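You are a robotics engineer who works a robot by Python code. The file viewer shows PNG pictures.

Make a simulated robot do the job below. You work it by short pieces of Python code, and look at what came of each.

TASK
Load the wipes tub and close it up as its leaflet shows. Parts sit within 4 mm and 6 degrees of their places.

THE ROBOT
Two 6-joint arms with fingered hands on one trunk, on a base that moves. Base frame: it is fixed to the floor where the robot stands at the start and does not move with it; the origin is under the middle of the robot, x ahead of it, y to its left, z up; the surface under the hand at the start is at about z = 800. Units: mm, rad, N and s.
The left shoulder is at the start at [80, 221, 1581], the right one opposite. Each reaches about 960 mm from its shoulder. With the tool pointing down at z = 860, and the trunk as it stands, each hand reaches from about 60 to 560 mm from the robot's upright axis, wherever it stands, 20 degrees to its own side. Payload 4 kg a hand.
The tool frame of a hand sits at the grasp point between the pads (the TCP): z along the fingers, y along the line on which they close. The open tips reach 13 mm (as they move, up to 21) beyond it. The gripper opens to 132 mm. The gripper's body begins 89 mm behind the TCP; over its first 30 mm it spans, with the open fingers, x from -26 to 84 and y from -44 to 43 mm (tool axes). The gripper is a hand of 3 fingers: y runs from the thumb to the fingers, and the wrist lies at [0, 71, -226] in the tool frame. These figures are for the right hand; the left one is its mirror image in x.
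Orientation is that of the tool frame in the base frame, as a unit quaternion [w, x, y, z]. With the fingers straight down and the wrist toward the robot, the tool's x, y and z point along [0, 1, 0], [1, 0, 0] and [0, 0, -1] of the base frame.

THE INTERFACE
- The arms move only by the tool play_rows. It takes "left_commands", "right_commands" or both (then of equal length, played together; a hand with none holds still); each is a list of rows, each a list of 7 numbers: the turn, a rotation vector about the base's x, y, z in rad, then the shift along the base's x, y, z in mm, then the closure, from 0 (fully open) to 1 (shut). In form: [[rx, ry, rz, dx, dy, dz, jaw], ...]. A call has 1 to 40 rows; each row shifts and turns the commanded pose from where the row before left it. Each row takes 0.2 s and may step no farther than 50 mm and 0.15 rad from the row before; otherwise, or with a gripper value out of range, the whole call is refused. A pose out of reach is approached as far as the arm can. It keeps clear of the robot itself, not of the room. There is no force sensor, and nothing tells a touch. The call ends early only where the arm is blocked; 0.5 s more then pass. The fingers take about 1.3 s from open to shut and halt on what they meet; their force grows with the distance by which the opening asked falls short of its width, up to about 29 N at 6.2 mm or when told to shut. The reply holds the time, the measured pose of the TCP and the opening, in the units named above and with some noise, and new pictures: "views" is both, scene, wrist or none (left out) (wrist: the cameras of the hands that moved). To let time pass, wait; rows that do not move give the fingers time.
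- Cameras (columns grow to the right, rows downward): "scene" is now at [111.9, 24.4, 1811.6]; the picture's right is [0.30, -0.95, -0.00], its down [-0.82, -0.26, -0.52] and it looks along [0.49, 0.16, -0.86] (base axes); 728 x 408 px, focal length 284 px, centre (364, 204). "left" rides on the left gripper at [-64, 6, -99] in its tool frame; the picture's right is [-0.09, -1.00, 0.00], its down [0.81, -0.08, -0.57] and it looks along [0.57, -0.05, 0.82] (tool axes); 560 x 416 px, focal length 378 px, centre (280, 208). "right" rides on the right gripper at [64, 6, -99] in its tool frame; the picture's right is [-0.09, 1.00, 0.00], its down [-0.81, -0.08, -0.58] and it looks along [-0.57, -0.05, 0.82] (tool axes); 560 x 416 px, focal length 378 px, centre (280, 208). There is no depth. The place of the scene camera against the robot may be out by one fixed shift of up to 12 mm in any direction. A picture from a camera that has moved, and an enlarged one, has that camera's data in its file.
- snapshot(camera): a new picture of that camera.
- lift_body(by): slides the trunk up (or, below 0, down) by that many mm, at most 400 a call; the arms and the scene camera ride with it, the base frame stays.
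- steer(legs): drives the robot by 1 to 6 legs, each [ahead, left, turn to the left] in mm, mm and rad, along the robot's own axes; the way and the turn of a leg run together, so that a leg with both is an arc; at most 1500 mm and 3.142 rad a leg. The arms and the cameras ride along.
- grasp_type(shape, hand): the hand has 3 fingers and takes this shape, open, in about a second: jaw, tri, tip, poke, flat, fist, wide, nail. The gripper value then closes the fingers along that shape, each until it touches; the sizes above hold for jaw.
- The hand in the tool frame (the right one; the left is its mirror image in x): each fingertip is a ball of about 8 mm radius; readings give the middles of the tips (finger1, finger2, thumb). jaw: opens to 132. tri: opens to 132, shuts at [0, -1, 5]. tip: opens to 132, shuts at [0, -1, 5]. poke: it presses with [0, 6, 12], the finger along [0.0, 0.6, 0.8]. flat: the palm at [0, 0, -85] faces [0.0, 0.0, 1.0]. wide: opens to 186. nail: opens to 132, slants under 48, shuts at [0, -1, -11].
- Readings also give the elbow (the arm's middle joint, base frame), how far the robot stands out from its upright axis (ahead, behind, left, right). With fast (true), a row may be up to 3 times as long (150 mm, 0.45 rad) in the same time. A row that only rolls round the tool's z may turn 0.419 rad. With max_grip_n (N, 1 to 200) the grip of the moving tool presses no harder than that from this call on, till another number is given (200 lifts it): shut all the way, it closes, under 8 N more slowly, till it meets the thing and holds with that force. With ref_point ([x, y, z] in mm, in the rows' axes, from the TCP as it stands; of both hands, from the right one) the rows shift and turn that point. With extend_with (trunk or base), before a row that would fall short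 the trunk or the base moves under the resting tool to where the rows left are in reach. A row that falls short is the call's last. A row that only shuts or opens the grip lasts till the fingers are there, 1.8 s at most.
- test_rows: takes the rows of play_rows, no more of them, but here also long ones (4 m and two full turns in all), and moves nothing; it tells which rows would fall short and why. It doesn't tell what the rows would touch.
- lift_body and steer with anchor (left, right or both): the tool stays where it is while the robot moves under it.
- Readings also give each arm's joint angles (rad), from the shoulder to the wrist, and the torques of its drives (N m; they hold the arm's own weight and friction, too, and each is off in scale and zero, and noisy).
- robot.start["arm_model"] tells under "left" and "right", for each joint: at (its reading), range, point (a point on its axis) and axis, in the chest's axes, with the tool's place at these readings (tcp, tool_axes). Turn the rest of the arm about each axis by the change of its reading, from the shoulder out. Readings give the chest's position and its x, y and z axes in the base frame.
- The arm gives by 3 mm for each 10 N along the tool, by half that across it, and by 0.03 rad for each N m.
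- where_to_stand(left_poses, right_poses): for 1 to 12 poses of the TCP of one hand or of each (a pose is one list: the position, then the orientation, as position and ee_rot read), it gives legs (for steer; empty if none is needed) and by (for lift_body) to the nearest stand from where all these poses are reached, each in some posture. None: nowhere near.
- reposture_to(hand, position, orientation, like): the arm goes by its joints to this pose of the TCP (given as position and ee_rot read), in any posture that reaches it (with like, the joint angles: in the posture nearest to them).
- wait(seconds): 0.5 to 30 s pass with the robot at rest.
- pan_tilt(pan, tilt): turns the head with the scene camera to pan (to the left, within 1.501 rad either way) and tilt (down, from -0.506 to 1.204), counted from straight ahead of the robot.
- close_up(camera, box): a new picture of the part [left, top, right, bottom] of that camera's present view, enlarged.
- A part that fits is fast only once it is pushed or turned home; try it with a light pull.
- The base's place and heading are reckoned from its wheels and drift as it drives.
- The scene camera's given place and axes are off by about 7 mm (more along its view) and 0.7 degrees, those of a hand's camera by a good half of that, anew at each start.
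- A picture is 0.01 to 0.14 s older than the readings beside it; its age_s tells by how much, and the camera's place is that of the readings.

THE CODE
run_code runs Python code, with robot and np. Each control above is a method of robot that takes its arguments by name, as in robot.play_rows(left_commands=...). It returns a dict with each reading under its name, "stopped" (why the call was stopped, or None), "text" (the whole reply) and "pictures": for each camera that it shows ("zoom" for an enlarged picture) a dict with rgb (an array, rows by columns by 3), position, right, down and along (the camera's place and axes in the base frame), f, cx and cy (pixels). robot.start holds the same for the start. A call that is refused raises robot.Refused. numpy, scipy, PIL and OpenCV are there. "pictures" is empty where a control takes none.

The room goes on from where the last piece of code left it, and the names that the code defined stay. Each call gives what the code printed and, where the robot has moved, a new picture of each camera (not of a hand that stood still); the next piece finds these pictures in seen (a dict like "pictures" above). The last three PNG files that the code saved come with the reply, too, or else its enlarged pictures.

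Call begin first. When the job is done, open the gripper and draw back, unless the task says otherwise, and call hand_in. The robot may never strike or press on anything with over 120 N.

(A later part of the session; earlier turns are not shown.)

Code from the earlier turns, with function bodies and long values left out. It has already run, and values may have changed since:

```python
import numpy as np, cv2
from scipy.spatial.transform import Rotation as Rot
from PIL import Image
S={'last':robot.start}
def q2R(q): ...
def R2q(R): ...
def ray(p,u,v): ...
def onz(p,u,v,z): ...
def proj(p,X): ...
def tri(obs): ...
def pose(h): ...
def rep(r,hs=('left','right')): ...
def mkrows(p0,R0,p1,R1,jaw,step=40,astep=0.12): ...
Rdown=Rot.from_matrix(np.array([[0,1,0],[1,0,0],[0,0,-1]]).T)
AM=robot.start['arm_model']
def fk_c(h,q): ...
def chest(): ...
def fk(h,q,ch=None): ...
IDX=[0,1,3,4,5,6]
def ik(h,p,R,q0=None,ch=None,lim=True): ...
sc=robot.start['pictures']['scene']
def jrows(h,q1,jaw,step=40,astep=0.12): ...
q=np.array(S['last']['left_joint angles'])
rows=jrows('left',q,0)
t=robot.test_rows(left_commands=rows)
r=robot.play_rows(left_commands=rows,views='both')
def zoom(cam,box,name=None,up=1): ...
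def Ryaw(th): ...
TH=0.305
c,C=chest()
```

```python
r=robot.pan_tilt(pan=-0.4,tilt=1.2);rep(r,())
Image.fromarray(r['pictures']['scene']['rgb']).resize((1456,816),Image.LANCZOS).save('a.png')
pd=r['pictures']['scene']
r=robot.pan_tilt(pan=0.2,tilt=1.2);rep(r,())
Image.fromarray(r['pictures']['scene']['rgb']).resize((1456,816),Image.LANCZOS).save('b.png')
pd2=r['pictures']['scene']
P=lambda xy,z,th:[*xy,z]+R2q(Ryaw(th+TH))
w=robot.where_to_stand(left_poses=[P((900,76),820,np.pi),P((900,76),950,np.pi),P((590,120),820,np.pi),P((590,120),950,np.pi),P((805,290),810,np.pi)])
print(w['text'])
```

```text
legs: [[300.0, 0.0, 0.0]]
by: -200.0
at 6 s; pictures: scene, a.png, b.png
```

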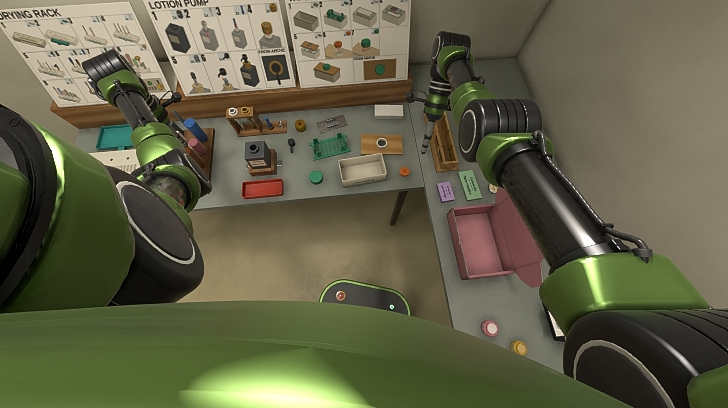

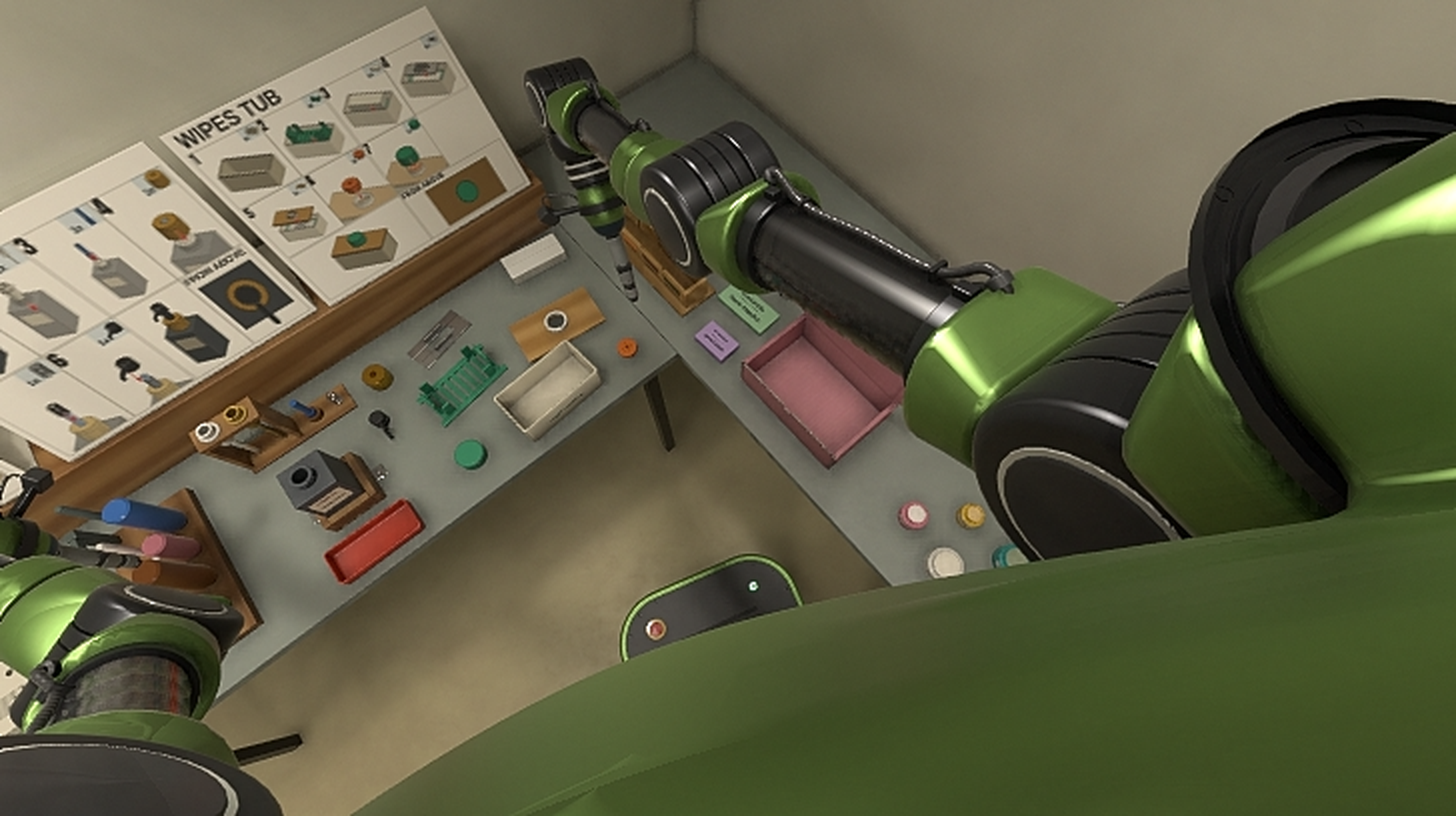

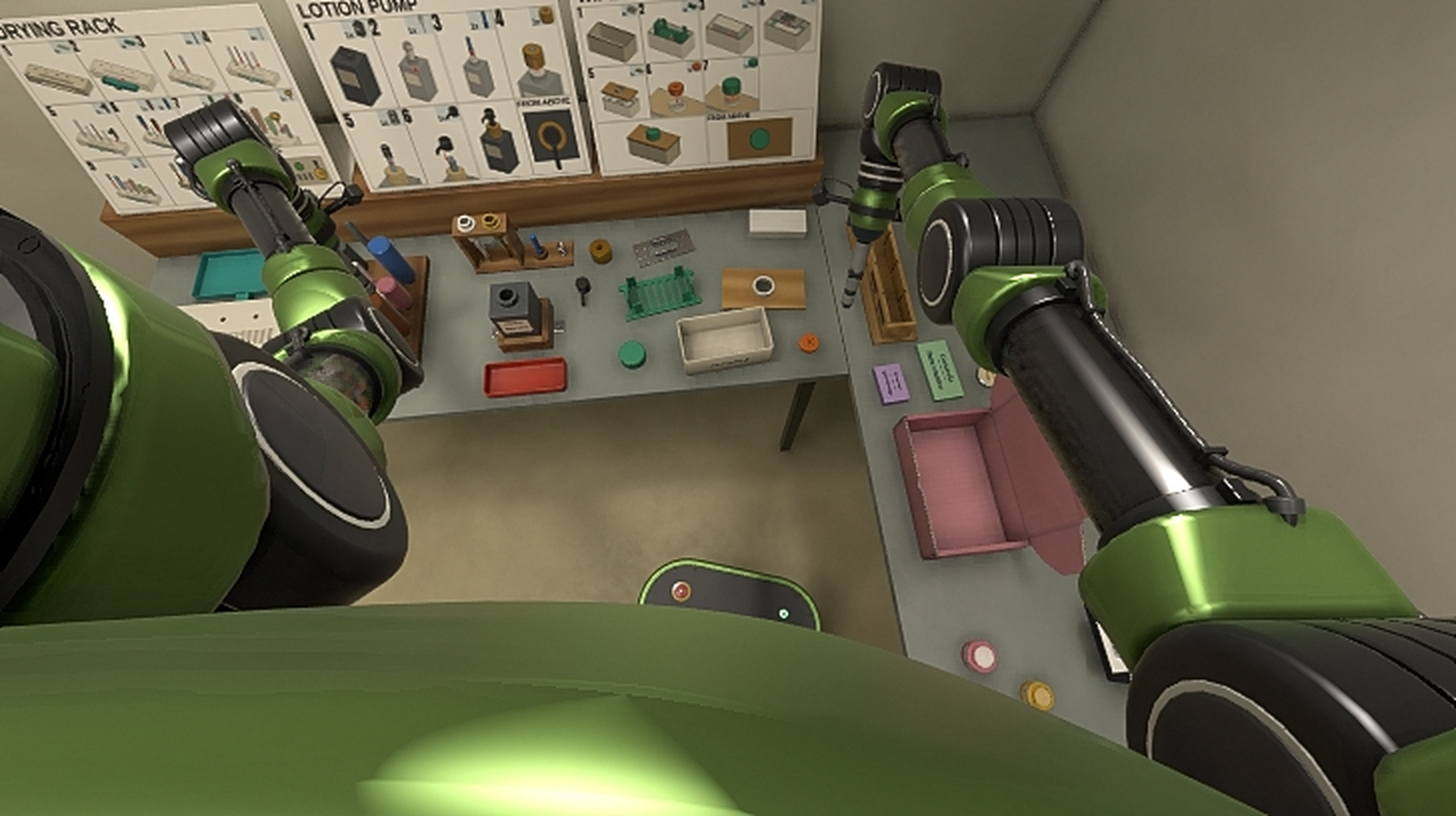

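```python
A_=np.array([np.cos(TH),np.sin(TH),0]);B_=np.array([-np.sin(TH),np.cos(TH),0])
def ab(a,b,z): return a*A_+b*B_+np.array([0,0,z])
def toab(X): X=np.array(X); return np.array([X@A_,X@B_,X[...,2]]).T
seeds=[[0,.5,0,1.2,0,-1.0,j] for j in (-2.5,0,2.5)]+[[0,.5,0,1.2,s*2.5,1.0,0] for s in (-1,1)]
def margin(h,q):
    rg=np.array(AM[h]['range'])[IDX]; x=q[IDX]
    return np.minimum(x-rg[:,0],rg[:,1]-x).min()
def bestik(h,p,R,ch=None,sd=seeds):
    o=[ik(h,p,R,q0=s,ch=ch) for s in sd]
    return max(o,key=lambda x:margin(h,x[0])-x[1]/100)
tg=dict(tub=(590,-65,.06),rack=(737,49,.15),wipes=(875,-201,-.08),lid=(732,-151,-.08),valve=(595,-226,0),cap=(600,121,0),plate=(856,35,.25))
for (sa,sb,hd,dz) in [(200,0,0,-200),(250,0,0,-150),(220,-30,0,-200),(250,0,TH,-200)]:
    Cc=Rot.from_rotvec([0,0,hd]).as_matrix(); cc=ab(sa,sb,1581+dz)+Cc@[6,0,0]
    print(sa,sb,hd,dz)
    for n,(a,b,t) in tg.items():
        o=''
        for th in ([np.pi] if n not in('tub','rack') else [np.pi,np.pi/2,-np.pi/2]):
          for z in (815,960):
            q,e=bestik('left',ab(a,b,z),Ryaw(TH+t+th),(cc,Cc),seeds[:3])
            print('   ',n,round(th,1),z,q[IDX].round(2),round(e,1),round(margin('left',q),2))
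```

```text
200 0 0 -200
    tub 3.1 815 [-0.66 -0.19  1.97 -0.59 -1.41 -2.13] 0.0 0.6
    tub 3.1 960 [-0.66 -0.06  2.29 -0.59 -1.78 -2.38] 0.0 0.23
    tub 1.6 815 [-0.33 -0.21  1.99  0.53 -1.32  2.26] 0.0 0.58
    tub 1.6 960 [-0.33 -0.08  2.31  0.52 -1.72  2.49] 0.0 0.26
    tub -1.6 815 [-0.54 -0.03  1.7  -0.47 -2.01 -0.85] 75.4 0.0
    tub -1.6 960 [-0.47 -0.16  2.13 -0.55 -2.01 -1.07] 158.1 0.0
    rack 3.1 815 [-0.12 -0.07  1.85 -0.39 -1.2  -2.53] 0.0 0.47
    rack 3.1 960 [-0.12  0.06  2.16 -0.36 -1.6  -2.69] 0.0 0.31
    rack 1.6 815 [ 0.13  0.02  1.75  0.66 -1.53  1.95] 0.0 0.48
    rack 1.6 960 [ 0.13  0.14  2.06  0.69 -1.86  2.21] 0.0 0.15
    rack -1.6 815 [-0.15  0.18  1.53  2.51  2.01  1.97] 22.3 0.0
    rack -1.6 960 [-0.1   0.13  1.89 -0.73 -2.01 -1.45] 104.7 0.0
    wipes 3.1 815 [-0.39  0.67  0.81 -0.48 -0.93 -2.35] 0.0 0.65
    wipes 3.1 960 [-0.39  0.67  1.23 -0.39 -1.32 -2.55] 0.0 0.46
    lid 3.1 815 [-0.5   0.21  1.52 -0.47 -1.21 -2.37] 0.0 0.64
    lid 3.1 960 [-0.5   0.31  1.82 -0.44 -1.57 -2.54] 0.0 0.44
    valve 3.1 815 [-0.85  0.18  1.55 -0.63 -1.45 -2.  ] 0.0 0.56
    valve 3.1 960 [-0.85  0.28  1.86 -0.64 -1.77 -2.24] 0.0 0.24
    cap 3.1 815 [-0.03 -0.5   2.2  -0.25 -1.04 -2.75] 0.0 0.25
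    cap 3.1 960 [-0.03 -0.38  2.56 -0.21 -1.52 -2.87] 0.0 0.0
    plate 3.1 815 [-0.06  0.25  1.46 -0.42 -1.15 -2.47] 0.0 0.53
    plate 3.1 960 [-0.06  0.34  1.76 -0.38 -1.51 -2.63] 0.0 0.38
250 0 0 -150
    tub 3.1 815 [-0.81 -0.26  1.88 -0.65 -1.36 -1.92] 0.0 0.64
    tub 3.1 960 [-0.81 -0.19  2.26 -0.64 -1.72 -2.18] 0.0 0.29
    tub 1.6 815 [-0.45 -0.31  1.93  0.51 -1.12  2.28] 0.0 0.64
    tub 1.6 960 [-0.45 -0.25  2.31  0.46 -1.52  2.49] 0.0 0.26
    tub -1.6 815 [-0.66 -0.08  1.63 -0.38 -2.01 -0.66] 55.5 0.0
    tub -1.6 960 [-0.58 -0.26  2.1  -0.45 -2.01 -0.87] 140.5 0.0
    rack 3.1 815 [-0.19 -0.19  1.82 -0.45 -1.09 -2.4 ] 0.0 0.6
    rack 3.1 960 [-0.19 -0.12  2.19 -0.4  -1.49 -2.58] 0.0 0.38
    rack 1.6 815 [ 0.11 -0.11  1.75  0.66 -1.4   1.89] 0.0 0.6
    rack 1.6 960 [ 0.11 -0.05  2.11  0.66 -1.75  2.15] 0.0 0.26
    rack -1.6 815 [-0.22  0.07  1.54  2.55  2.01  2.09] 5.8 0.0
    rack -1.6 960 [-0.14 -0.02  1.95 -0.67 -2.01 -1.32] 89.5 0.0
    wipes 3.1 815 [-0.44  0.55  0.85 -0.53 -0.9  -2.25] 0.0 0.75
    wipes 3.1 960 [-0.44  0.53  1.32 -0.42 -1.29 -2.47] 0.0 0.53
    lid 3.1 815 [-0.59  0.12  1.49 -0.53 -1.15 -2.22] 0.0 0.78
    lid 3.1 960 [-0.58  0.17  1.85 -0.48 -1.51 -2.43] 0.0 0.5
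    valve 3.1 815 [-0.96  0.14  1.47 -0.67 -1.41 -1.83] 0.0 0.6
    valve 3.1 960 [-0.96  0.19  1.83 -0.67 -1.73 -2.09] 0.0 0.28
    cap 3.1 815 [-0.14 -0.62  2.11 -0.37 -0.88 -2.55] 0.0 0.45
    cap 3.1 960 [-0.14 -0.61  2.53 -0.29 -1.29 -2.71] 0.0 0.03
    plate 3.1 815 [-0.1   0.13  1.48 -0.46 -1.07 -2.38] 0.0 0.62
    plate 3.1 960 [-0.1   0.18  1.84 -0.4  -1.45 -2.56] 0.0 0.44
220 -30 0 -200
    tub 3.1 815 [-0.66 -0.29  2.05 -0.59 -1.39 -2.12] 0.0 0.51
    tub 3.1 960 [-0.66 -0.15  2.38 -0.59 -1.78 -2.38] 0.0 0.18
    tub 1.6 815 [-0.29 -0.3   2.06  0.55 -1.33  2.21] 0.0 0.5
    tub 1.6 960 [-0.29 -0.17  2.4   0.54 -1.73  2.45] 0.0 0.17
    tub -1.6 815 [-0.52 -0.14  1.82 -0.47 -2.01 -0.87] 74.2 0.0
    tub -1.6 960 [-0.44 -0.28  2.25 -0.55 -2.01 -1.1 ] 153.3 0.0
    rack 3.1 815 [-0.06 -0.15  1.93 -0.35 -1.18 -2.59] 0.0 0.41
    rack 3.1 960 [-0.06 -0.02  2.24 -0.32 -1.6  -2.74] 0.0 0.26
    rack 1.6 815 [ 0.2  -0.04  1.82  0.67 -1.58  1.9 ] 0.0 0.43
    rack 1.6 960 [ 0.2   0.08  2.13  0.72 -1.91  2.18] 0.0 0.1
    rack -1.6 815 [-0.11  0.09  1.64 -0.65 -2.01 -1.23] 20.1 0.0
    rack -1.6 960 [-0.05  0.04  2.   -0.74 -2.01 -1.5 ] 100.0 0.0
    wipes 3.1 815 [-0.37  0.53  1.04 -0.44 -1.01 -2.42] 0.0 0.58
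    wipes 3.1 960 [-0.37  0.57  1.4  -0.37 -1.38 -2.59] 0.0 0.41
    lid 3.1 815 [-0.49  0.11  1.64 -0.46 -1.23 -2.39] 0.0 0.61
    lid 3.1 960 [-0.48  0.22  1.94 -0.43 -1.6  -2.57] 0.0 0.41
    valve 3.1 815 [-0.87  0.09  1.67 -0.63 -1.47 -2.  ] 0.0 0.53
    valve 3.1 960 [-0.87  0.2   1.98 -0.65 -1.81 -2.25] 0.0 0.2
    cap 3.1 815 [ 0.1  -0.58  2.24 -0.16 -0.98 -2.89] 0.0 0.11
    cap 3.1 960 [ 0.1  -0.44  2.57 -0.14 -1.46 -2.96] 17.5 0.0
    plate 3.1 815 [-0.01  0.17  1.57 -0.39 -1.16 -2.53] 0.0 0.47
    plate 3.1 960 [-0.01  0.27  1.87 -0.35 -1.53 -2.67] 0.0 0.33
250 0 0.305 -200
    tub 3.1 815 [-0.99 -0.09  1.88 -0.6  -1.42 -2.11] 0.0 0.58
    tub 3.1 960 [-0.99  0.03  2.19 -0.61 -1.79 -2.36] 0.0 0.22
    tub 1.6 815 [-0.7  -0.13  1.91  0.51 -1.3   2.32] 0.0 0.66
    tub 1.6 960 [-0.7   0.    2.22  0.49 -1.69  2.53] 0.0 0.32
    tub -1.6 815 [-0.88  0.08  1.56 -0.45 -2.01 -0.8 ] 76.3 0.0
    tub -1.6 960 [-0.83 -0.05  2.   -0.54 -2.01 -1.02] 162.9 0.0
    rack 3.1 815 [-0.5   0.    1.77 -0.42 -1.22 -2.46] 0.0 0.54
    rack 3.1 960 [-0.5   0.12  2.08 -0.4  -1.61 -2.63] 0.0 0.37
    rack 1.6 815 [-0.25  0.07  1.69  0.64 -1.47  2.01] 0.0 0.53
    rack 1.6 960 [-0.25  0.18  1.99  0.66 -1.81  2.25] 0.0 0.2
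    rack -1.6 815 [-0.51  0.26  1.41  2.54  2.01  2.04] 25.0 0.0
    rack -1.6 960 [-0.46  0.21  1.78 -0.71 -2.01 -1.38] 110.3 0.0
    wipes 3.1 815 [-0.72  0.87  0.42 -0.57 -0.79 -2.2 ] 0.0 0.38
    wipes 3.1 960 [-0.72  0.77  1.04 -0.41 -1.25 -2.48] 0.0 0.52
    lid 3.1 815 [-0.84  0.3   1.39 -0.49 -1.19 -2.32] 0.0 0.68
    lid 3.1 960 [-0.84  0.39  1.7  -0.45 -1.54 -2.5 ] 0.0 0.46
    valve 3.1 815 [-1.16  0.29  1.42 -0.64 -1.42 -1.97] 0.0 0.59
    valve 3.1 960 [-1.16  0.37  1.73 -0.64 -1.74 -2.21] 0.0 0.27
    cap 3.1 815 [-0.46 -0.43  2.16 -0.33 -1.11 -2.62] 0.0 0.38
    cap 3.1 960 [-0.46 -0.3   2.51 -0.29 -1.57 -2.77] 0.0 0.06
    plate 3.1 815 [-0.42  0.32  1.36 -0.45 -1.15 -2.4 ] 0.0 0.6
    plate 3.1 960 [-0.42  0.4   1.67 -0.41 -1.5  -2.57] 0.0 0.43
at 6 s; pictures: none, as the robot has not moved
```

```python
qr=np.array([0.15,0.1,0,2.35,0,-1.9,0])
print(toab(fk('right',qr)[0]))
rows=jrows('right',qr,0)
print(len(rows),robot.test_rows(right_commands=rows)['text'])
ql=np.array([0.6,0.1,0,2.2,0,-1.8,0])
print(toab(fk('left',ql)[0]))
rowsl=jrows('left',ql,0)
print(len(rowsl),robot.test_rows(left_commands=rowsl)['text'])
```

```text
[ 472.186 -458.191 1313.849]
16 every row is in reach
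right fingertips at the last pose, as now bent (base frame): [[618.0, -289.0, 1382.0], [614.0, -313.0, 1382.0], [568.0, -294.0, 1241.0]]
[ 659.504  345.982 1263.629]
9 every row is in reach
left fingertips at the last pose, as now bent (base frame): [[558.0, 535.0, 1323.0], [545.0, 554.0, 1323.0], [506.0, 513.0, 1185.0]]
at 6 s; pictures: scene
```

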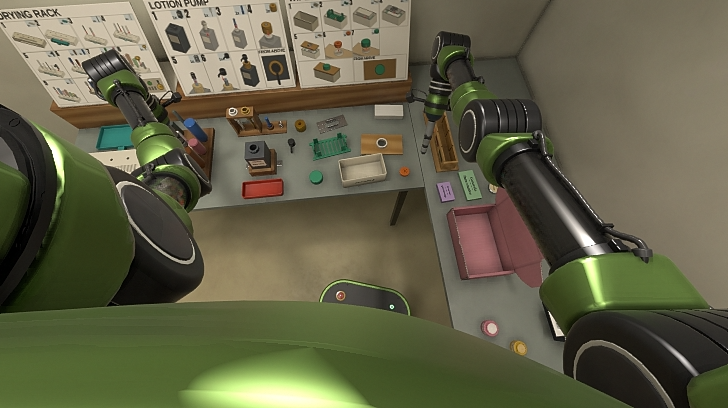

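```python
r=robot.play_rows(right_commands=rows);rep(r)
r=robot.play_rows(left_commands=rowsl);rep(r)
ql=np.array([-0.1,0.15,0,2.15,-0.4,-1.7,-2.6])
p,R,_=fk('left',ql);print(toab(p))
r=robot.reposture_to(hand='left',position=list(p),orientation=R2q(Rot.from_matrix(R)),like=list(ql));rep(r)
r=robot.pan_tilt(pan=0.3,tilt=1.0);rep(r,());print(r['stands out'])
```

```text
left [ 511.3  706.3 1066.7] [0.086 0.342 0.907 0.231] open 131.7 j [ 0.845  0.646  0.     1.025 -0.002 -1.868  0.007]
right [ 590.6 -295.9 1314.3] [0.441 0.614 0.533 0.38 ] open 131.6 j [ 0.15   0.108  0.     2.354  0.    -1.915 -0.005]
left [ 526.   526.3 1256.4] [0.264 0.385 0.732 0.497] open 131.7 j [ 0.609  0.089  0.     2.196  0.009 -1.785 -0.003]
right [ 590.8 -296.4 1315.5] [0.442 0.615 0.532 0.38 ] open 131.6 j [ 0.147  0.11   0.     2.354 -0.002 -1.916 -0.002]
[ 554.131   51.527 1192.019]
left [ 512.5  215.4 1192.5] [ 0.012  0.884 -0.467  0.021] open 131.7 j [-0.098  0.14   0.     2.175 -0.4   -1.707 -2.606]
right [ 590.9 -296.6 1315.4] [0.442 0.615 0.532 0.38 ] open 131.6 j [ 0.147  0.108  0.     2.356 -0.002 -1.918 -0.003]
[631.0, 290.0, 299.0, 321.0]
at 18 s; pictures: scene, right, left
```

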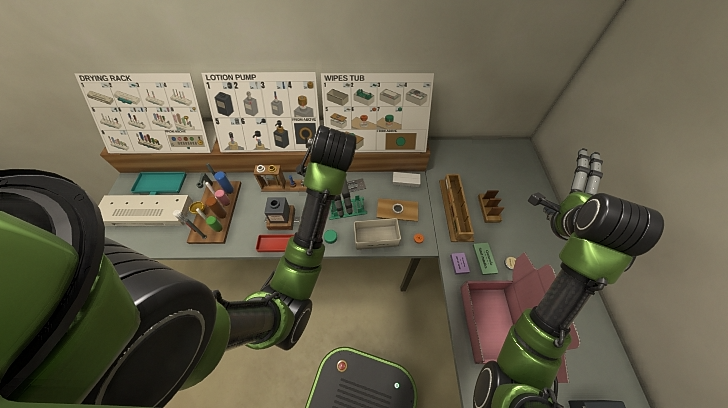

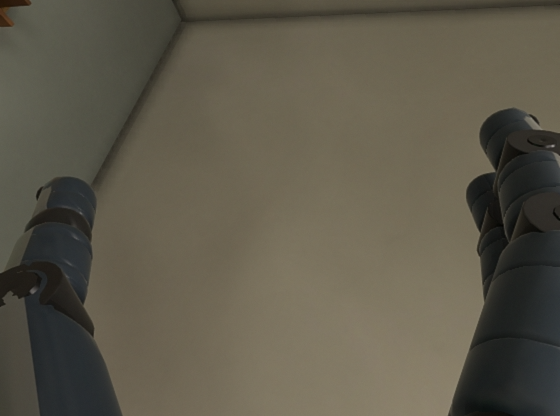

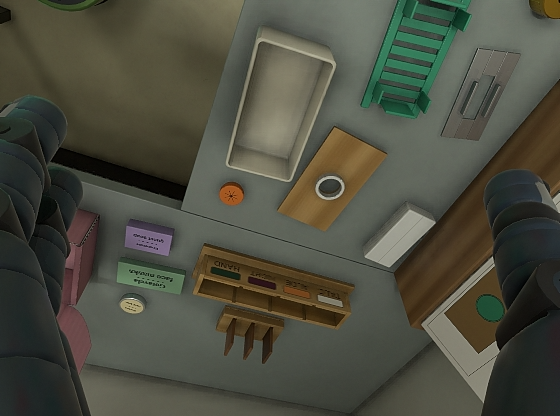

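```python
r=robot.steer(legs=[[192,68,0]]);rep(r);print(r['robot x, y, heading'])
if not r['stopped']:
    r=robot.lift_body(by=-170);rep(r);print(r['chest position'])
r=robot.pan_tilt(pan=0.1,tilt=1.0);rep(r,())
```

```text
left [ 696.   280.3 1193.5] [ 0.012  0.884 -0.467  0.022] open 131.7 j [-0.099  0.138  0.     2.175 -0.4   -1.707 -2.606]
right [ 774.2 -232.6 1315.6] [0.442 0.614 0.531 0.382] open 131.6 j [ 0.148  0.103  0.     2.358  0.    -1.909 -0.002]
[183.7, 64.6, 0.001]
left [ 696.8  280.7 1022.9] [ 0.012  0.884 -0.467  0.021] open 131.7 j [-0.099  0.14   0.     2.176 -0.4   -1.709 -2.606]
right [ 776.1 -231.4 1144.8] [0.442 0.614 0.531 0.382] open 131.6 j [ 0.148  0.105  0.     2.358  0.    -1.911 -0.002]
[188.8, 64.8, 1410.4]
at 24 s; pictures: scene, right, left
```

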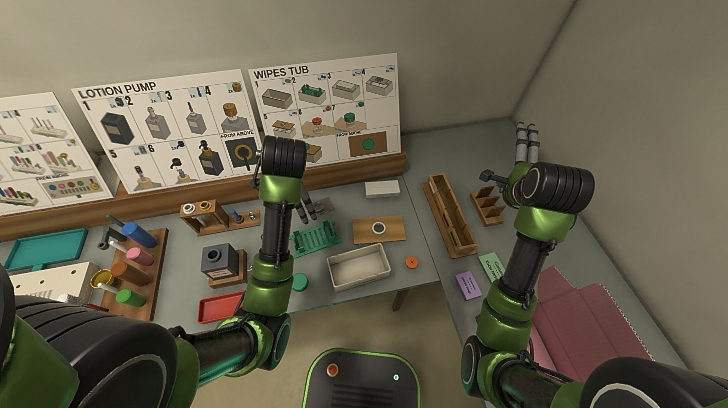

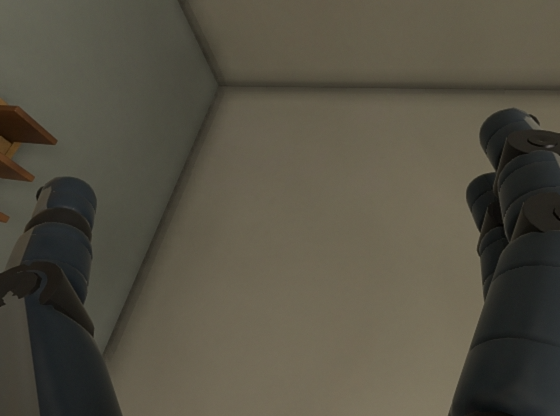

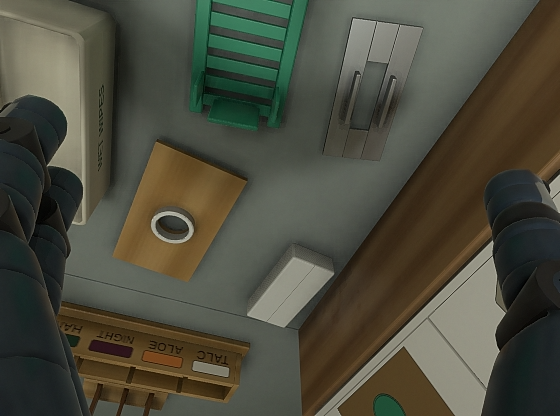

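```python
import time
JAW={'left':0.0,'right':0.0}
def play(h,rows,**k):
    r=None
    for i in range(0,len(rows),40):
        r=robot.play_rows(**{h+'_commands':[[float(x) for x in row] for row in rows[i:i+40]]},**k); S['last']=r
        if r['stopped']: print('STOPPED',r['stopped']); break
    JAW[h]=rows[-1][6]
    return r
def yawof(R):
    y=R.as_matrix()[:,1]; return (np.arctan2(y[1],y[0])-TH)%(2*np.pi)
def show(h='left'):
    p,R=pose(h); r=S['last']; z=R.as_matrix()[:,2]
    print(h,'ab',toab(p).round(1),'yaw %.3f'%yawof(R),'zdir',toab(z).round(3),'open',r[h+'_opening'],'j',np.array(r[h+'_joint angles'])[IDX],'chz',r['chest position'][2])
def goto(h,P,R,jaw=None,step=35,astep=0.1,test=True,quiet=False,**k):
    p0,R0=pose(h); jaw=JAW[h] if jaw is None else jaw
    rows=mkrows(p0,R0,ab(*P),R,jaw,step,astep)
    if test and len(rows)<=40:
        t=robot.test_rows(**{h+'_commands':[[float(x) for x in row] for row in rows]})['text']
        if 'every row is in reach' not in t: print(t); raise RuntimeError('reach')
    r=play(h,rows,**k)
    if not quiet: show(h)
    return r
def RY(t): return Ryaw(TH+t)
def hires(cam,k=3):
    W,H=(728,408) if cam=='scene' else (560,416)
    out=np.zeros((H*k,W*k,3),np.uint8); ps=[]
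    for j in range(k):
        for i in range(k):
            p=robot.close_up(camera=cam,box=[W*i/k,H*j/k,W*(i+1)/k,H*(j+1)/k])['pictures']['zoom']; ps.append(p)
            out[j*H:(j+1)*H,i*W:(i+1)*W]=p['rgb']
    return out,ps
goto('left',(640,30,970),RY(np.pi))
t0=time.time()
im,ps=hires('left',2)
print(time.time()-t0)
for p in ps: print(p['rgb'].shape,p['f'],p['cx'],p['cy'],p['position'],p['along'])
Image.fromarray(im).save('a.png')
s=robot.snapshot(camera='left'); print({k:v for k,v in s['pictures']['left'].items() if k!='rgb'}); print(s.keys())
```

```text
left ab [643.5  30.8 968.5] yaw 3.143 zdir [ 0.007  0.    -1.   ] open 131.7 j [-0.307 -0.161  2.32  -0.382 -1.553 -2.642] chz 1411.4
2.680123805999756
(416, 560, 3) 755.2 560.0 416.0 [ 580.   282.  1068.1] [ 0.228 -0.527 -0.819]
(416, 560, 3) 755.2 0.0 416.0 [ 580.   282.  1068.1] [ 0.228 -0.527 -0.819]
(416, 560, 3) 755.2 560.0 0.0 [ 580.   282.  1068.1] [ 0.228 -0.527 -0.819]
(416, 560, 3) 755.2 0.0 0.0 [ 580.   282.  1068.1] [ 0.228 -0.527 -0.819]
{'position': array([ 580. ,  282. , 1068.1]), 'right': array([0.92 , 0.391, 0.004]), 'down': array([ 0.318, -0.754,  0.575]), 'along': array([ 0.228, -0.527, -0.819]), 'f': 377.6, 'cx': 280.0, 'cy': 208.0, 'age_s': 0.026}
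dict_keys(['stopped', 'text', 'taken', 'pictures'])
at 26 s; pictures: scene, left, a.png
```

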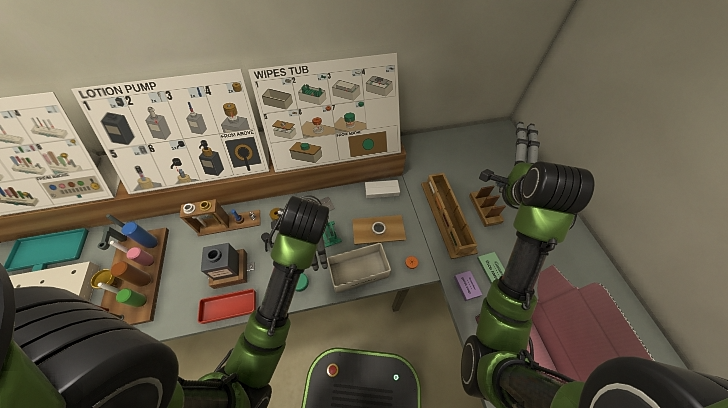

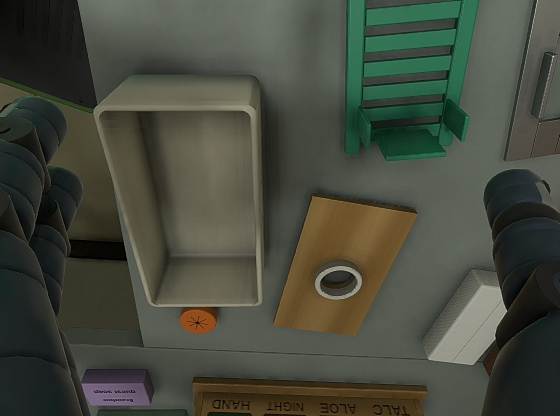

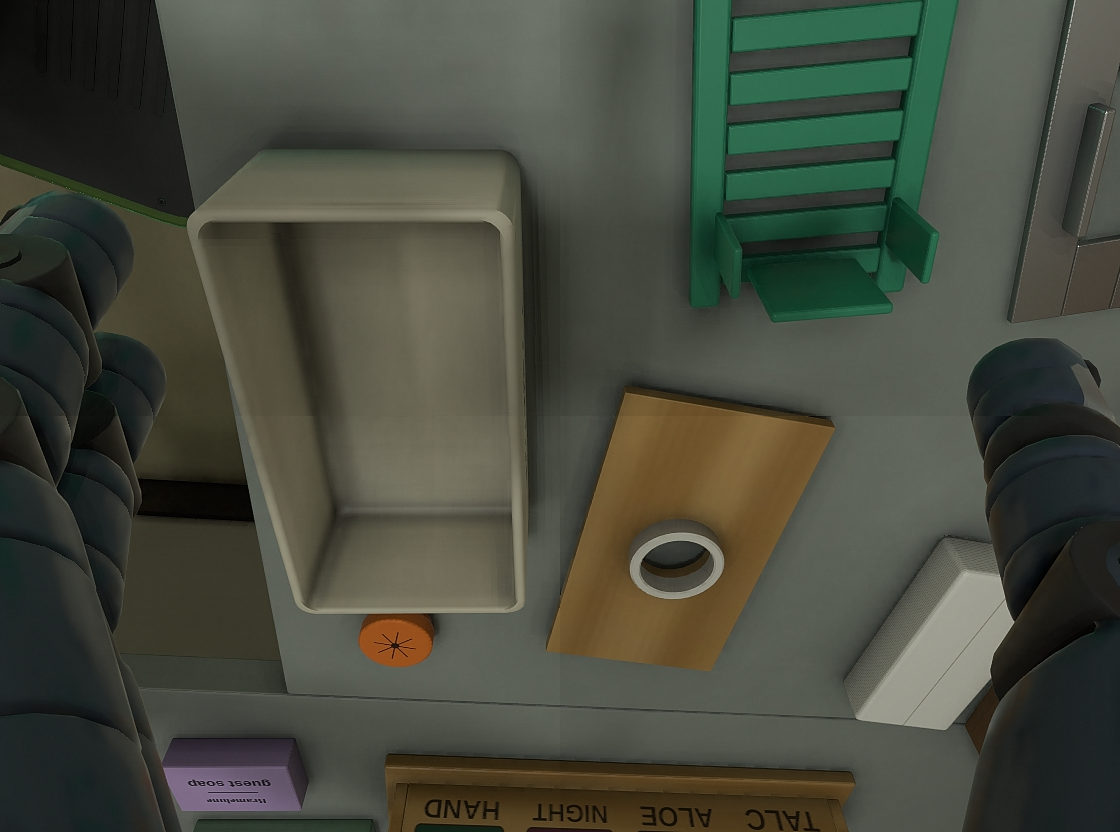

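```python
V={}
def view(name,cam='left',k=2,save=True):
    im,ps=hires(cam,k); p=ps[0]
    v=dict(rgb=im,f=p['f'],cx=p['cx'],cy=p['cy'],cam=cam)
    for key in ('position','right','down','along'): v[key]=np.mean([q[key] for q in ps],0)
    v['raw']={key:v[key].copy() for key in ('position','right','down','along')}
    if cam!='scene': v['tcp']=pose(cam)
    V[name]=v
    if save: Image.fromarray(im).save(name+'.png')
    return v
view('v1',save=False)
goto('left',(770,130,960),RY(np.pi+0.1)); view('v2')
goto('left',(800,-60,950),RY(np.pi)); view('v3')
goto('left',(640,-70,970),RY(np.pi+0.6)); view('v4')
```

```text
left ab [768.6 131.6 964.6] yaw 3.242 zdir [-0.007 -0.004 -1.   ] open 131.7 j [ 0.117  0.052  2.086 -0.182 -1.468 -2.897] chz 1410.8
left ab [800.5 -61.1 947.1] yaw 3.140 zdir [ 0.003  0.002 -1.   ] open 131.7 j [-0.274  0.276  1.74  -0.367 -1.41  -2.62 ] chz 1410.6
left ab [638.4 -72.  970.6] yaw 3.746 zdir [ 0.  0. -1.] open 131.7 j [-0.597  0.11   2.033 -0.766 -1.958 -2.007] chz 1411.4
at 31 s; pictures: scene, left, v2.png, v3.png, v4.png
```

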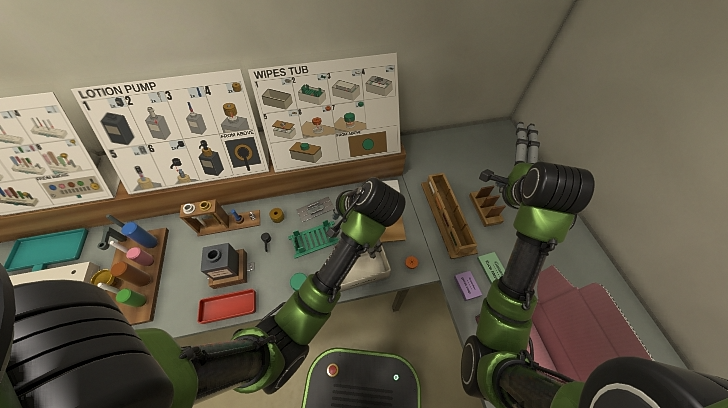

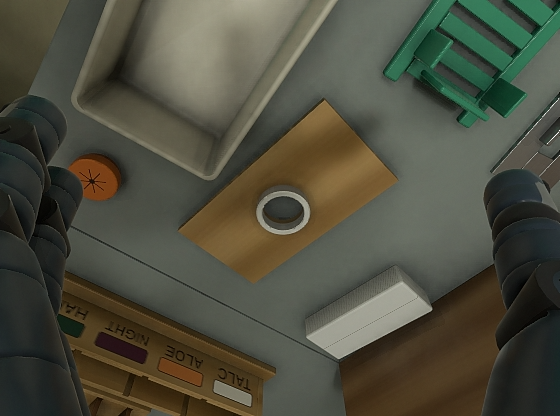

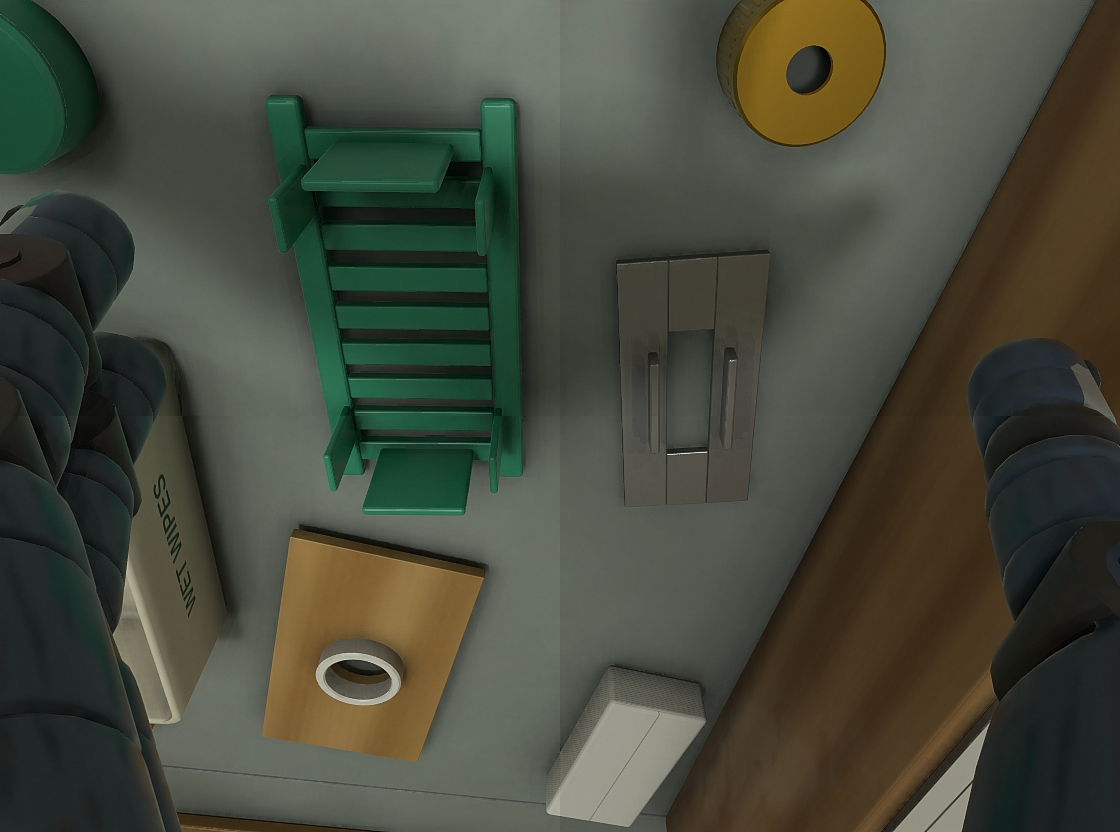

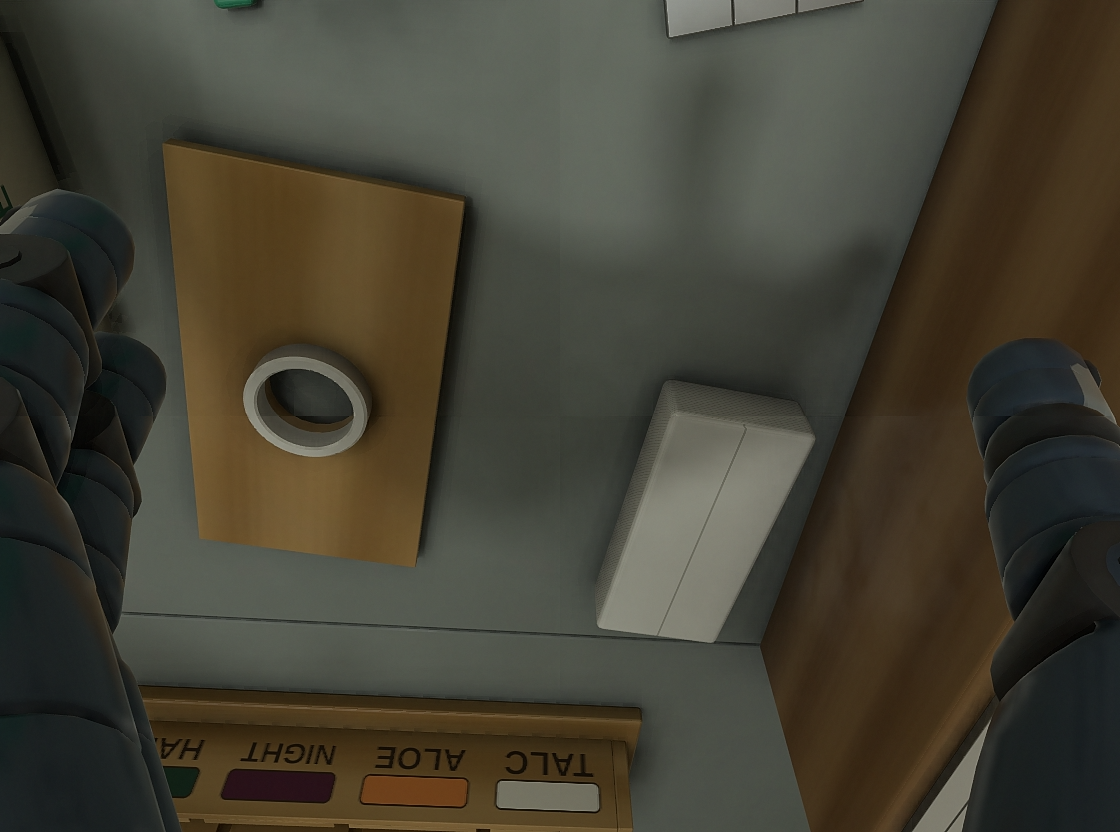

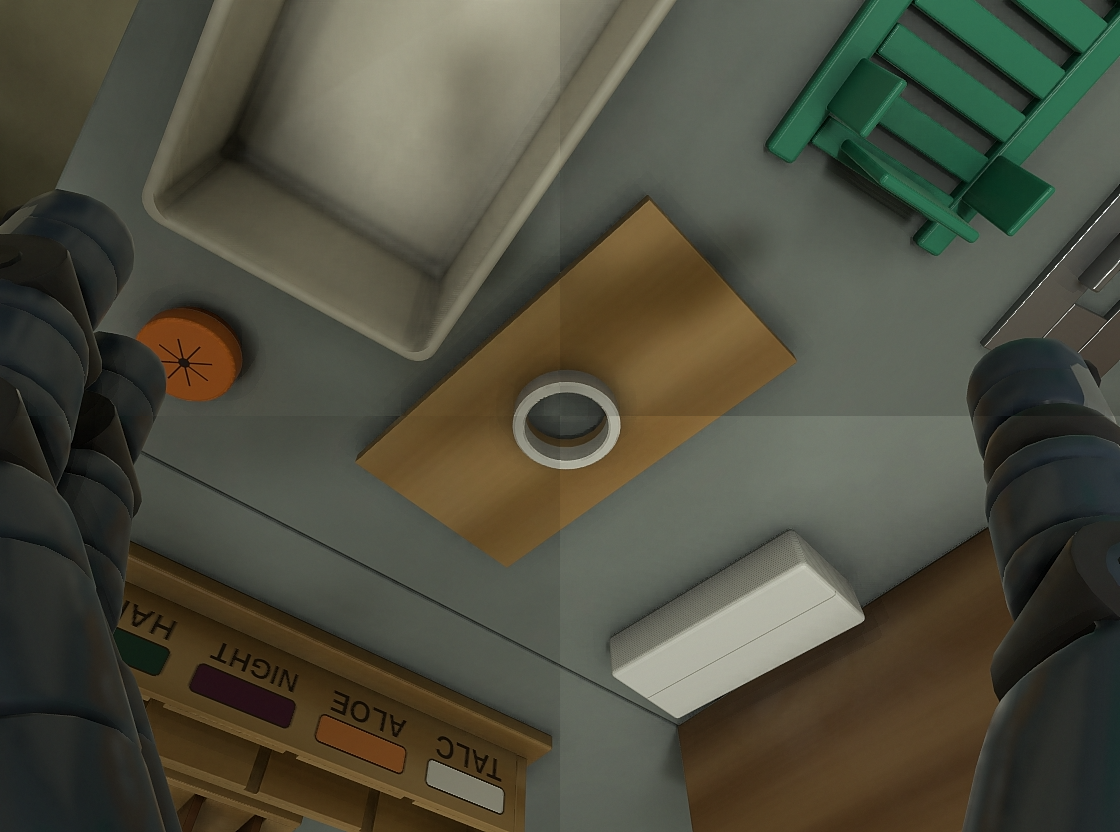

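```python
OBS={
'L1':dict(v1=(625,392),v2=(291,537),v3=(163,144),v4=(650,199)),
'L2':dict(v1=(834,427),v2=(484,577),v3=(464,202),v4=(796,359)),
'L3':dict(v1=(712,670),v2=(417,761),v3=(415,567),v4=(507,567)),
'L4':dict(v1=(547,650),v2=(263,736),v3=(199,538),v4=(357,460)),
'valve':dict(v1=(395,645),v4=(184,363)),
'P1':dict(v1=(1010,322),v2=(625,506),v3=(669,38),v4=(984,346)),
'collar':dict(v1=(677,565),v2=(359,679),v3=(306,407),v4=(566,425)),
'Wr1':dict(v1=(773,320),v2=(364,512),v4=(882,181)),
'Wr2':dict(v1=(891,311),v2=(464,513),v4=(975,239)),
'railN':dict(v1=(705,305),v2=(350,474),v4=(780,156)),
'wipeNR':dict(v1=(857,718),v2=(548,812),v3=(600,627),v4=(614,673)),
'wipeFR':dict(v1=(948,729),v2=(629,826),v3=(713,641),v4=(678,718)),
'wipeNL':dict(v1=(964,571),v2=(610,699),v3=(677,413),v4=(803,562)),
'wipeFL':dict(v2=(705,719),v3=(814,437),v4=(864,619)),
'tubNR':dict(v1=(300,611),v4=(143,205)),
'tubFR':dict(v1=(522,609),v4=(425,360),v2=(176,722)),
}
def T(o): 
    X,e=tri([(V[k],*uv) for k,uv in o.items()]); return toab(X).round(1),e
for n,o in OBS.items(): print(n,*T(o))
```

```text
L1 [681.1 -71.5 810.3] [[-1.8, 1.2], [-0.4, -3.9], [-2.6, -1.3], [1.8, 6.3]]
L2 [772.3 -81.6 808.8] [[-1.9, 1.0], [0.1, -3.8], [-2.5, -1.3], [1.7, 5.7]]
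L3 [ 754.6 -249.   809.5] [[-3.1, 1.7], [1.0, -2.5], [-0.6, -0.8], [2.5, 2.9]]
L4 [ 663.2 -238.2  810.6] [[-2.2, 1.2], [-0.5, -3.4], [-0.3, -1.0], [2.5, 5.2]]
valve [ 583.3 -236.2  813.3] [[-2.2, -1.0], [2.4, 2.7]]
P1 [830.1 -29.6 802.2] [[-1.5, 1.9], [0.6, -3.5], [-3.2, -1.4], [1.4, 4.1]]
collar [ 717.7 -160.2  818.6] [[-2.5, 1.2], [0.1, -4.0], [-1.4, 0.1], [2.8, 4.9]]
Wr1 [719.4 -15.8 845.5] [[-3.2, 0.9], [-1.2, -3.2], [3.1, 5.3]]
Wr2 [757.2  -8.5 845.5] [[-3.1, -0.0], [-1.8, -3.5], [3.0, 6.3]]
railN [705.9 -31.6 806.9] [[-3.5, 2.0], [-0.5, -3.0], [3.4, 3.8]]
wipeNR [ 838.3 -265.2  823. ] [[-1.4, 1.3], [0.7, -2.9], [-1.5, -1.5], [1.3, 3.8]]
wipeFR [ 890.8 -269.5  824.3] [[-3.0, 1.8], [1.0, -2.5], [-0.8, -0.4], [2.4, 2.0]]
wipeNL [ 851.  -147.8  821.9] [[-2.3, 0.4], [2.6, -1.5], [-4.3, -1.4], [1.6, 3.5]]
wipeFL [ 903.9 -153.9  822.6] [[0.5, -1.8], [-2.6, -0.1], [0.8, 2.6]]
tubNR [ 556.4 -151.9  864.5] [[-3.8, -1.0], [4.5, 4.6]]
tubFR [ 645.1 -143.8  864.2] [[-3.5, 0.6], [3.7, 4.6], [-0.1, -2.4]]
at 31 s; pictures: none, as the robot has not moved
```

```python
def tilt(axis_ab,ang): 
    ax=axis_ab[0]*A_+axis_ab[1]*B_; return Rot.from_rotvec(ax*ang)
goto('left',(690,-140,950),tilt((1,0),0.5)*RY(np.pi)); view('v5')
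goto('left',(700,-60,990),tilt((0,1),-0.35)*RY(np.pi-0.3)); view('v6')
goto('left',(720,0,1030),RY(np.pi))
q,e=ik('left',ab(760,-100,990),RY(np.pi/2),q0=[0,0,0,2,.6,-1.7,2.2]);print(q,e)
```

```text
left ab [ 688.8 -140.2  949.5] yaw 3.142 zdir [-0.002  0.481 -0.877] open 131.7 j [-0.702  0.407  1.466 -0.846 -1.74  -2.531] chz 1411.5
left ab [702.1 -59.4 987.4] yaw 2.817 zdir [ 0.343 -0.002 -0.939] open 131.7 j [-0.497 -0.084  2.194 -0.524 -1.203 -2.737] chz 1411.7
left ab [ 720.7   -1.8 1031. ] yaw 3.148 zdir [ 0.003 -0.    -1.   ] open 131.7 j [-0.26   0.15   2.194 -0.358 -1.714 -2.742] chz 1411.7
[-0.178  0.357  0.     1.746  0.613 -1.704  2.264] 1.333736763142994e-13
at 38 s; pictures: scene, left, v5.png, v6.png
```

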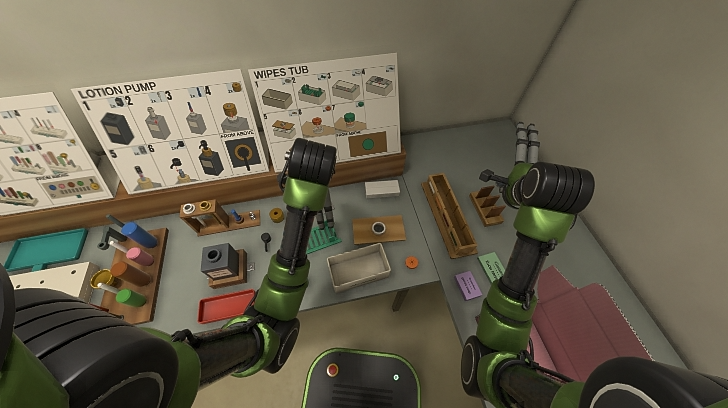

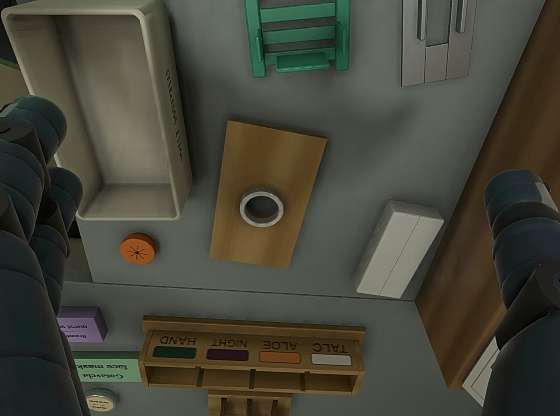

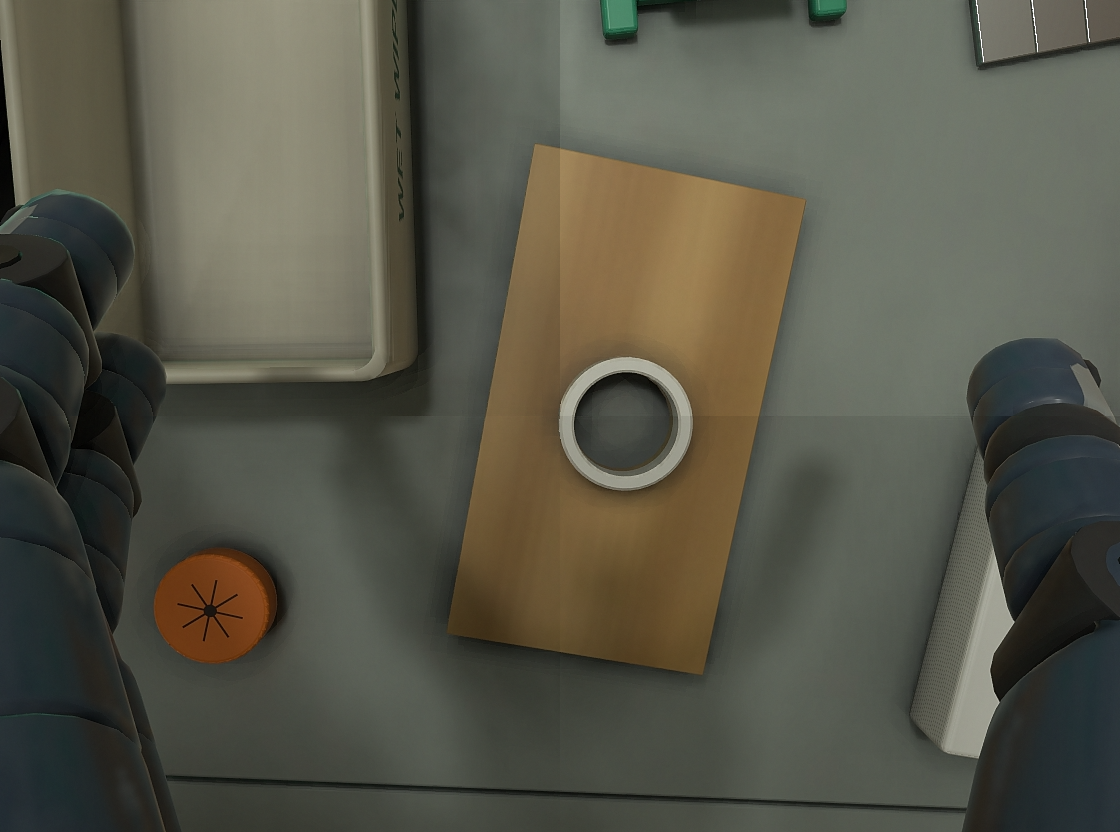

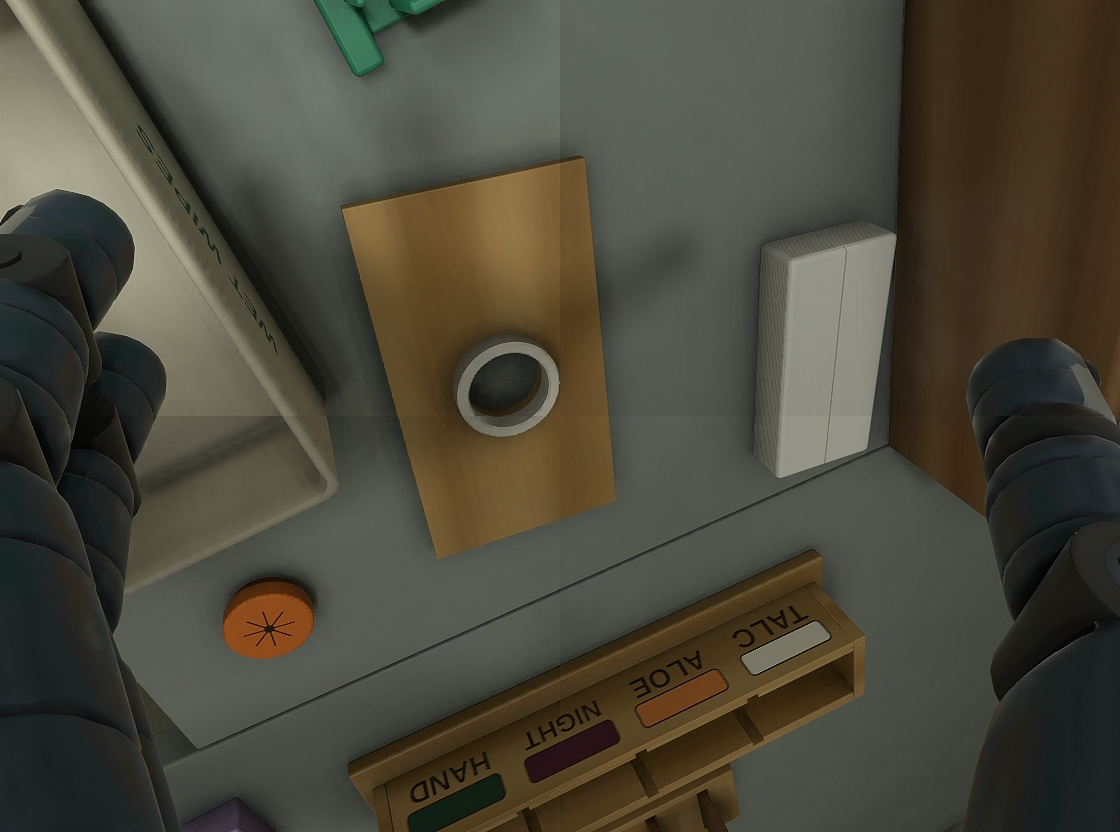

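```python
def chk(h,q0,q1,n=10):
    for i in range(n+1):
        q=np.array(q0)+(np.array(q1)-q0)*i/n; p,R,pts=fk(h,q)
        tips=np.array([p+R@[0,s*84,13] for s in(-1,1)]+[p+R@[-90,6,-99]])
        print(toab(p).round(),'max a',toab(tips)[:,0].max().round(),'min z',tips[:,2].min().round())
qa,e=ik('left',ab(650,-60,1020),RY(np.pi));print(qa,e)
qb,e=ik('left',ab(650,-60,1020),RY(np.pi/2),q0=[0,0,0,2,.6,-1.7,2.2]);print(qb,e)
chk('left',qa,qb)
sc2=robot.snapshot(camera='scene')['pictures']['scene']
print('leaflet',toab(tri([(sc,436,63),(sc2,397.5,53.5)])[0]),toab(tri([(sc,428.5,143),(sc2,400,153)])[0]))
```

```text
[-0.498  0.098  0.     2.213 -0.488 -1.76  -2.571] 1.8944106008173423e-13
[-0.22   0.127  0.     2.175  0.618 -1.847  2.409] 3.0990355065059957e-13
[ 650.  -60. 1020.] max a 734.0 min z 1007.0
[ 650. -112. 1025.] max a 728.0 min z 1001.0
[ 663. -153. 1045.] max a 727.0 min z 1003.0
[ 688. -175. 1071.] max a 729.0 min z 1008.0
[ 720. -176. 1091.] max a 733.0 min z 1014.0
[ 748. -158. 1099.] max a 779.0 min z 1016.0
[ 765. -129. 1091.] max a 819.0 min z 1014.0
[ 764.  -98. 1070.] max a 826.0 min z 1008.0
[ 742.  -73. 1045.] max a 795.0 min z 1003.0
[ 701.  -60. 1025.] max a 747.0 min z 1001.0
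[ 650.  -60. 1020.] max a 740.0 min z 1007.0
leaflet [1028.565 -258.874 1222.718] [ 906.922 -265.23   961.467]
at 38 s; pictures: none, as the robot has not moved
```

```python
goto('left',(650,-60,1020),RY(np.pi))
r=robot.reposture_to(hand='left',position=list(ab(650,-60,1020)),orientation=R2q(RY(np.pi/2)),like=list(qb));S['last']=r;show()
goto('left',(780,-120,980),RY(np.pi/2)); view('v7')
goto('left',(800,30,960),RY(np.pi/2+0.15)); view('v8')
goto('left',(670,-60,960),RY(np.pi/2+0.08)); view('v9')
```

```text
left ab [ 649.9  -56.6 1020. ] yaw 3.143 zdir [ 0.002  0.004 -1.   ] open 131.7 j [-0.504  0.084  2.238 -0.497 -1.768 -2.574] chz 1411.7
left ab [ 649.8  -59.8 1020.2] yaw 1.573 zdir [-0.004 -0.001 -1.   ] open 131.7 j [-0.225  0.117  2.196  0.616 -1.852  2.421] chz 1411.7
left ab [ 780.9 -120.4  978.7] yaw 1.573 zdir [ 0.  0. -1.] open 131.7 j [-0.199  0.401  1.649  0.599 -1.648  2.248] chz 1411.7
left ab [799.3  28.3 958.9] yaw 1.715 zdir [-0.002  0.    -1.   ] open 131.7 j [ 0.098  0.272  1.78   0.658 -1.73   2.138] chz 1410.4
left ab [667.5 -58.1 964.3] yaw 1.654 zdir [ 0.006  0.003 -1.   ] open 131.7 j [-0.211  0.056  2.082  0.557 -1.674  2.36 ] chz 1410.7
at 51 s; pictures: scene, left, v7.png, v8.png, v9.png
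```

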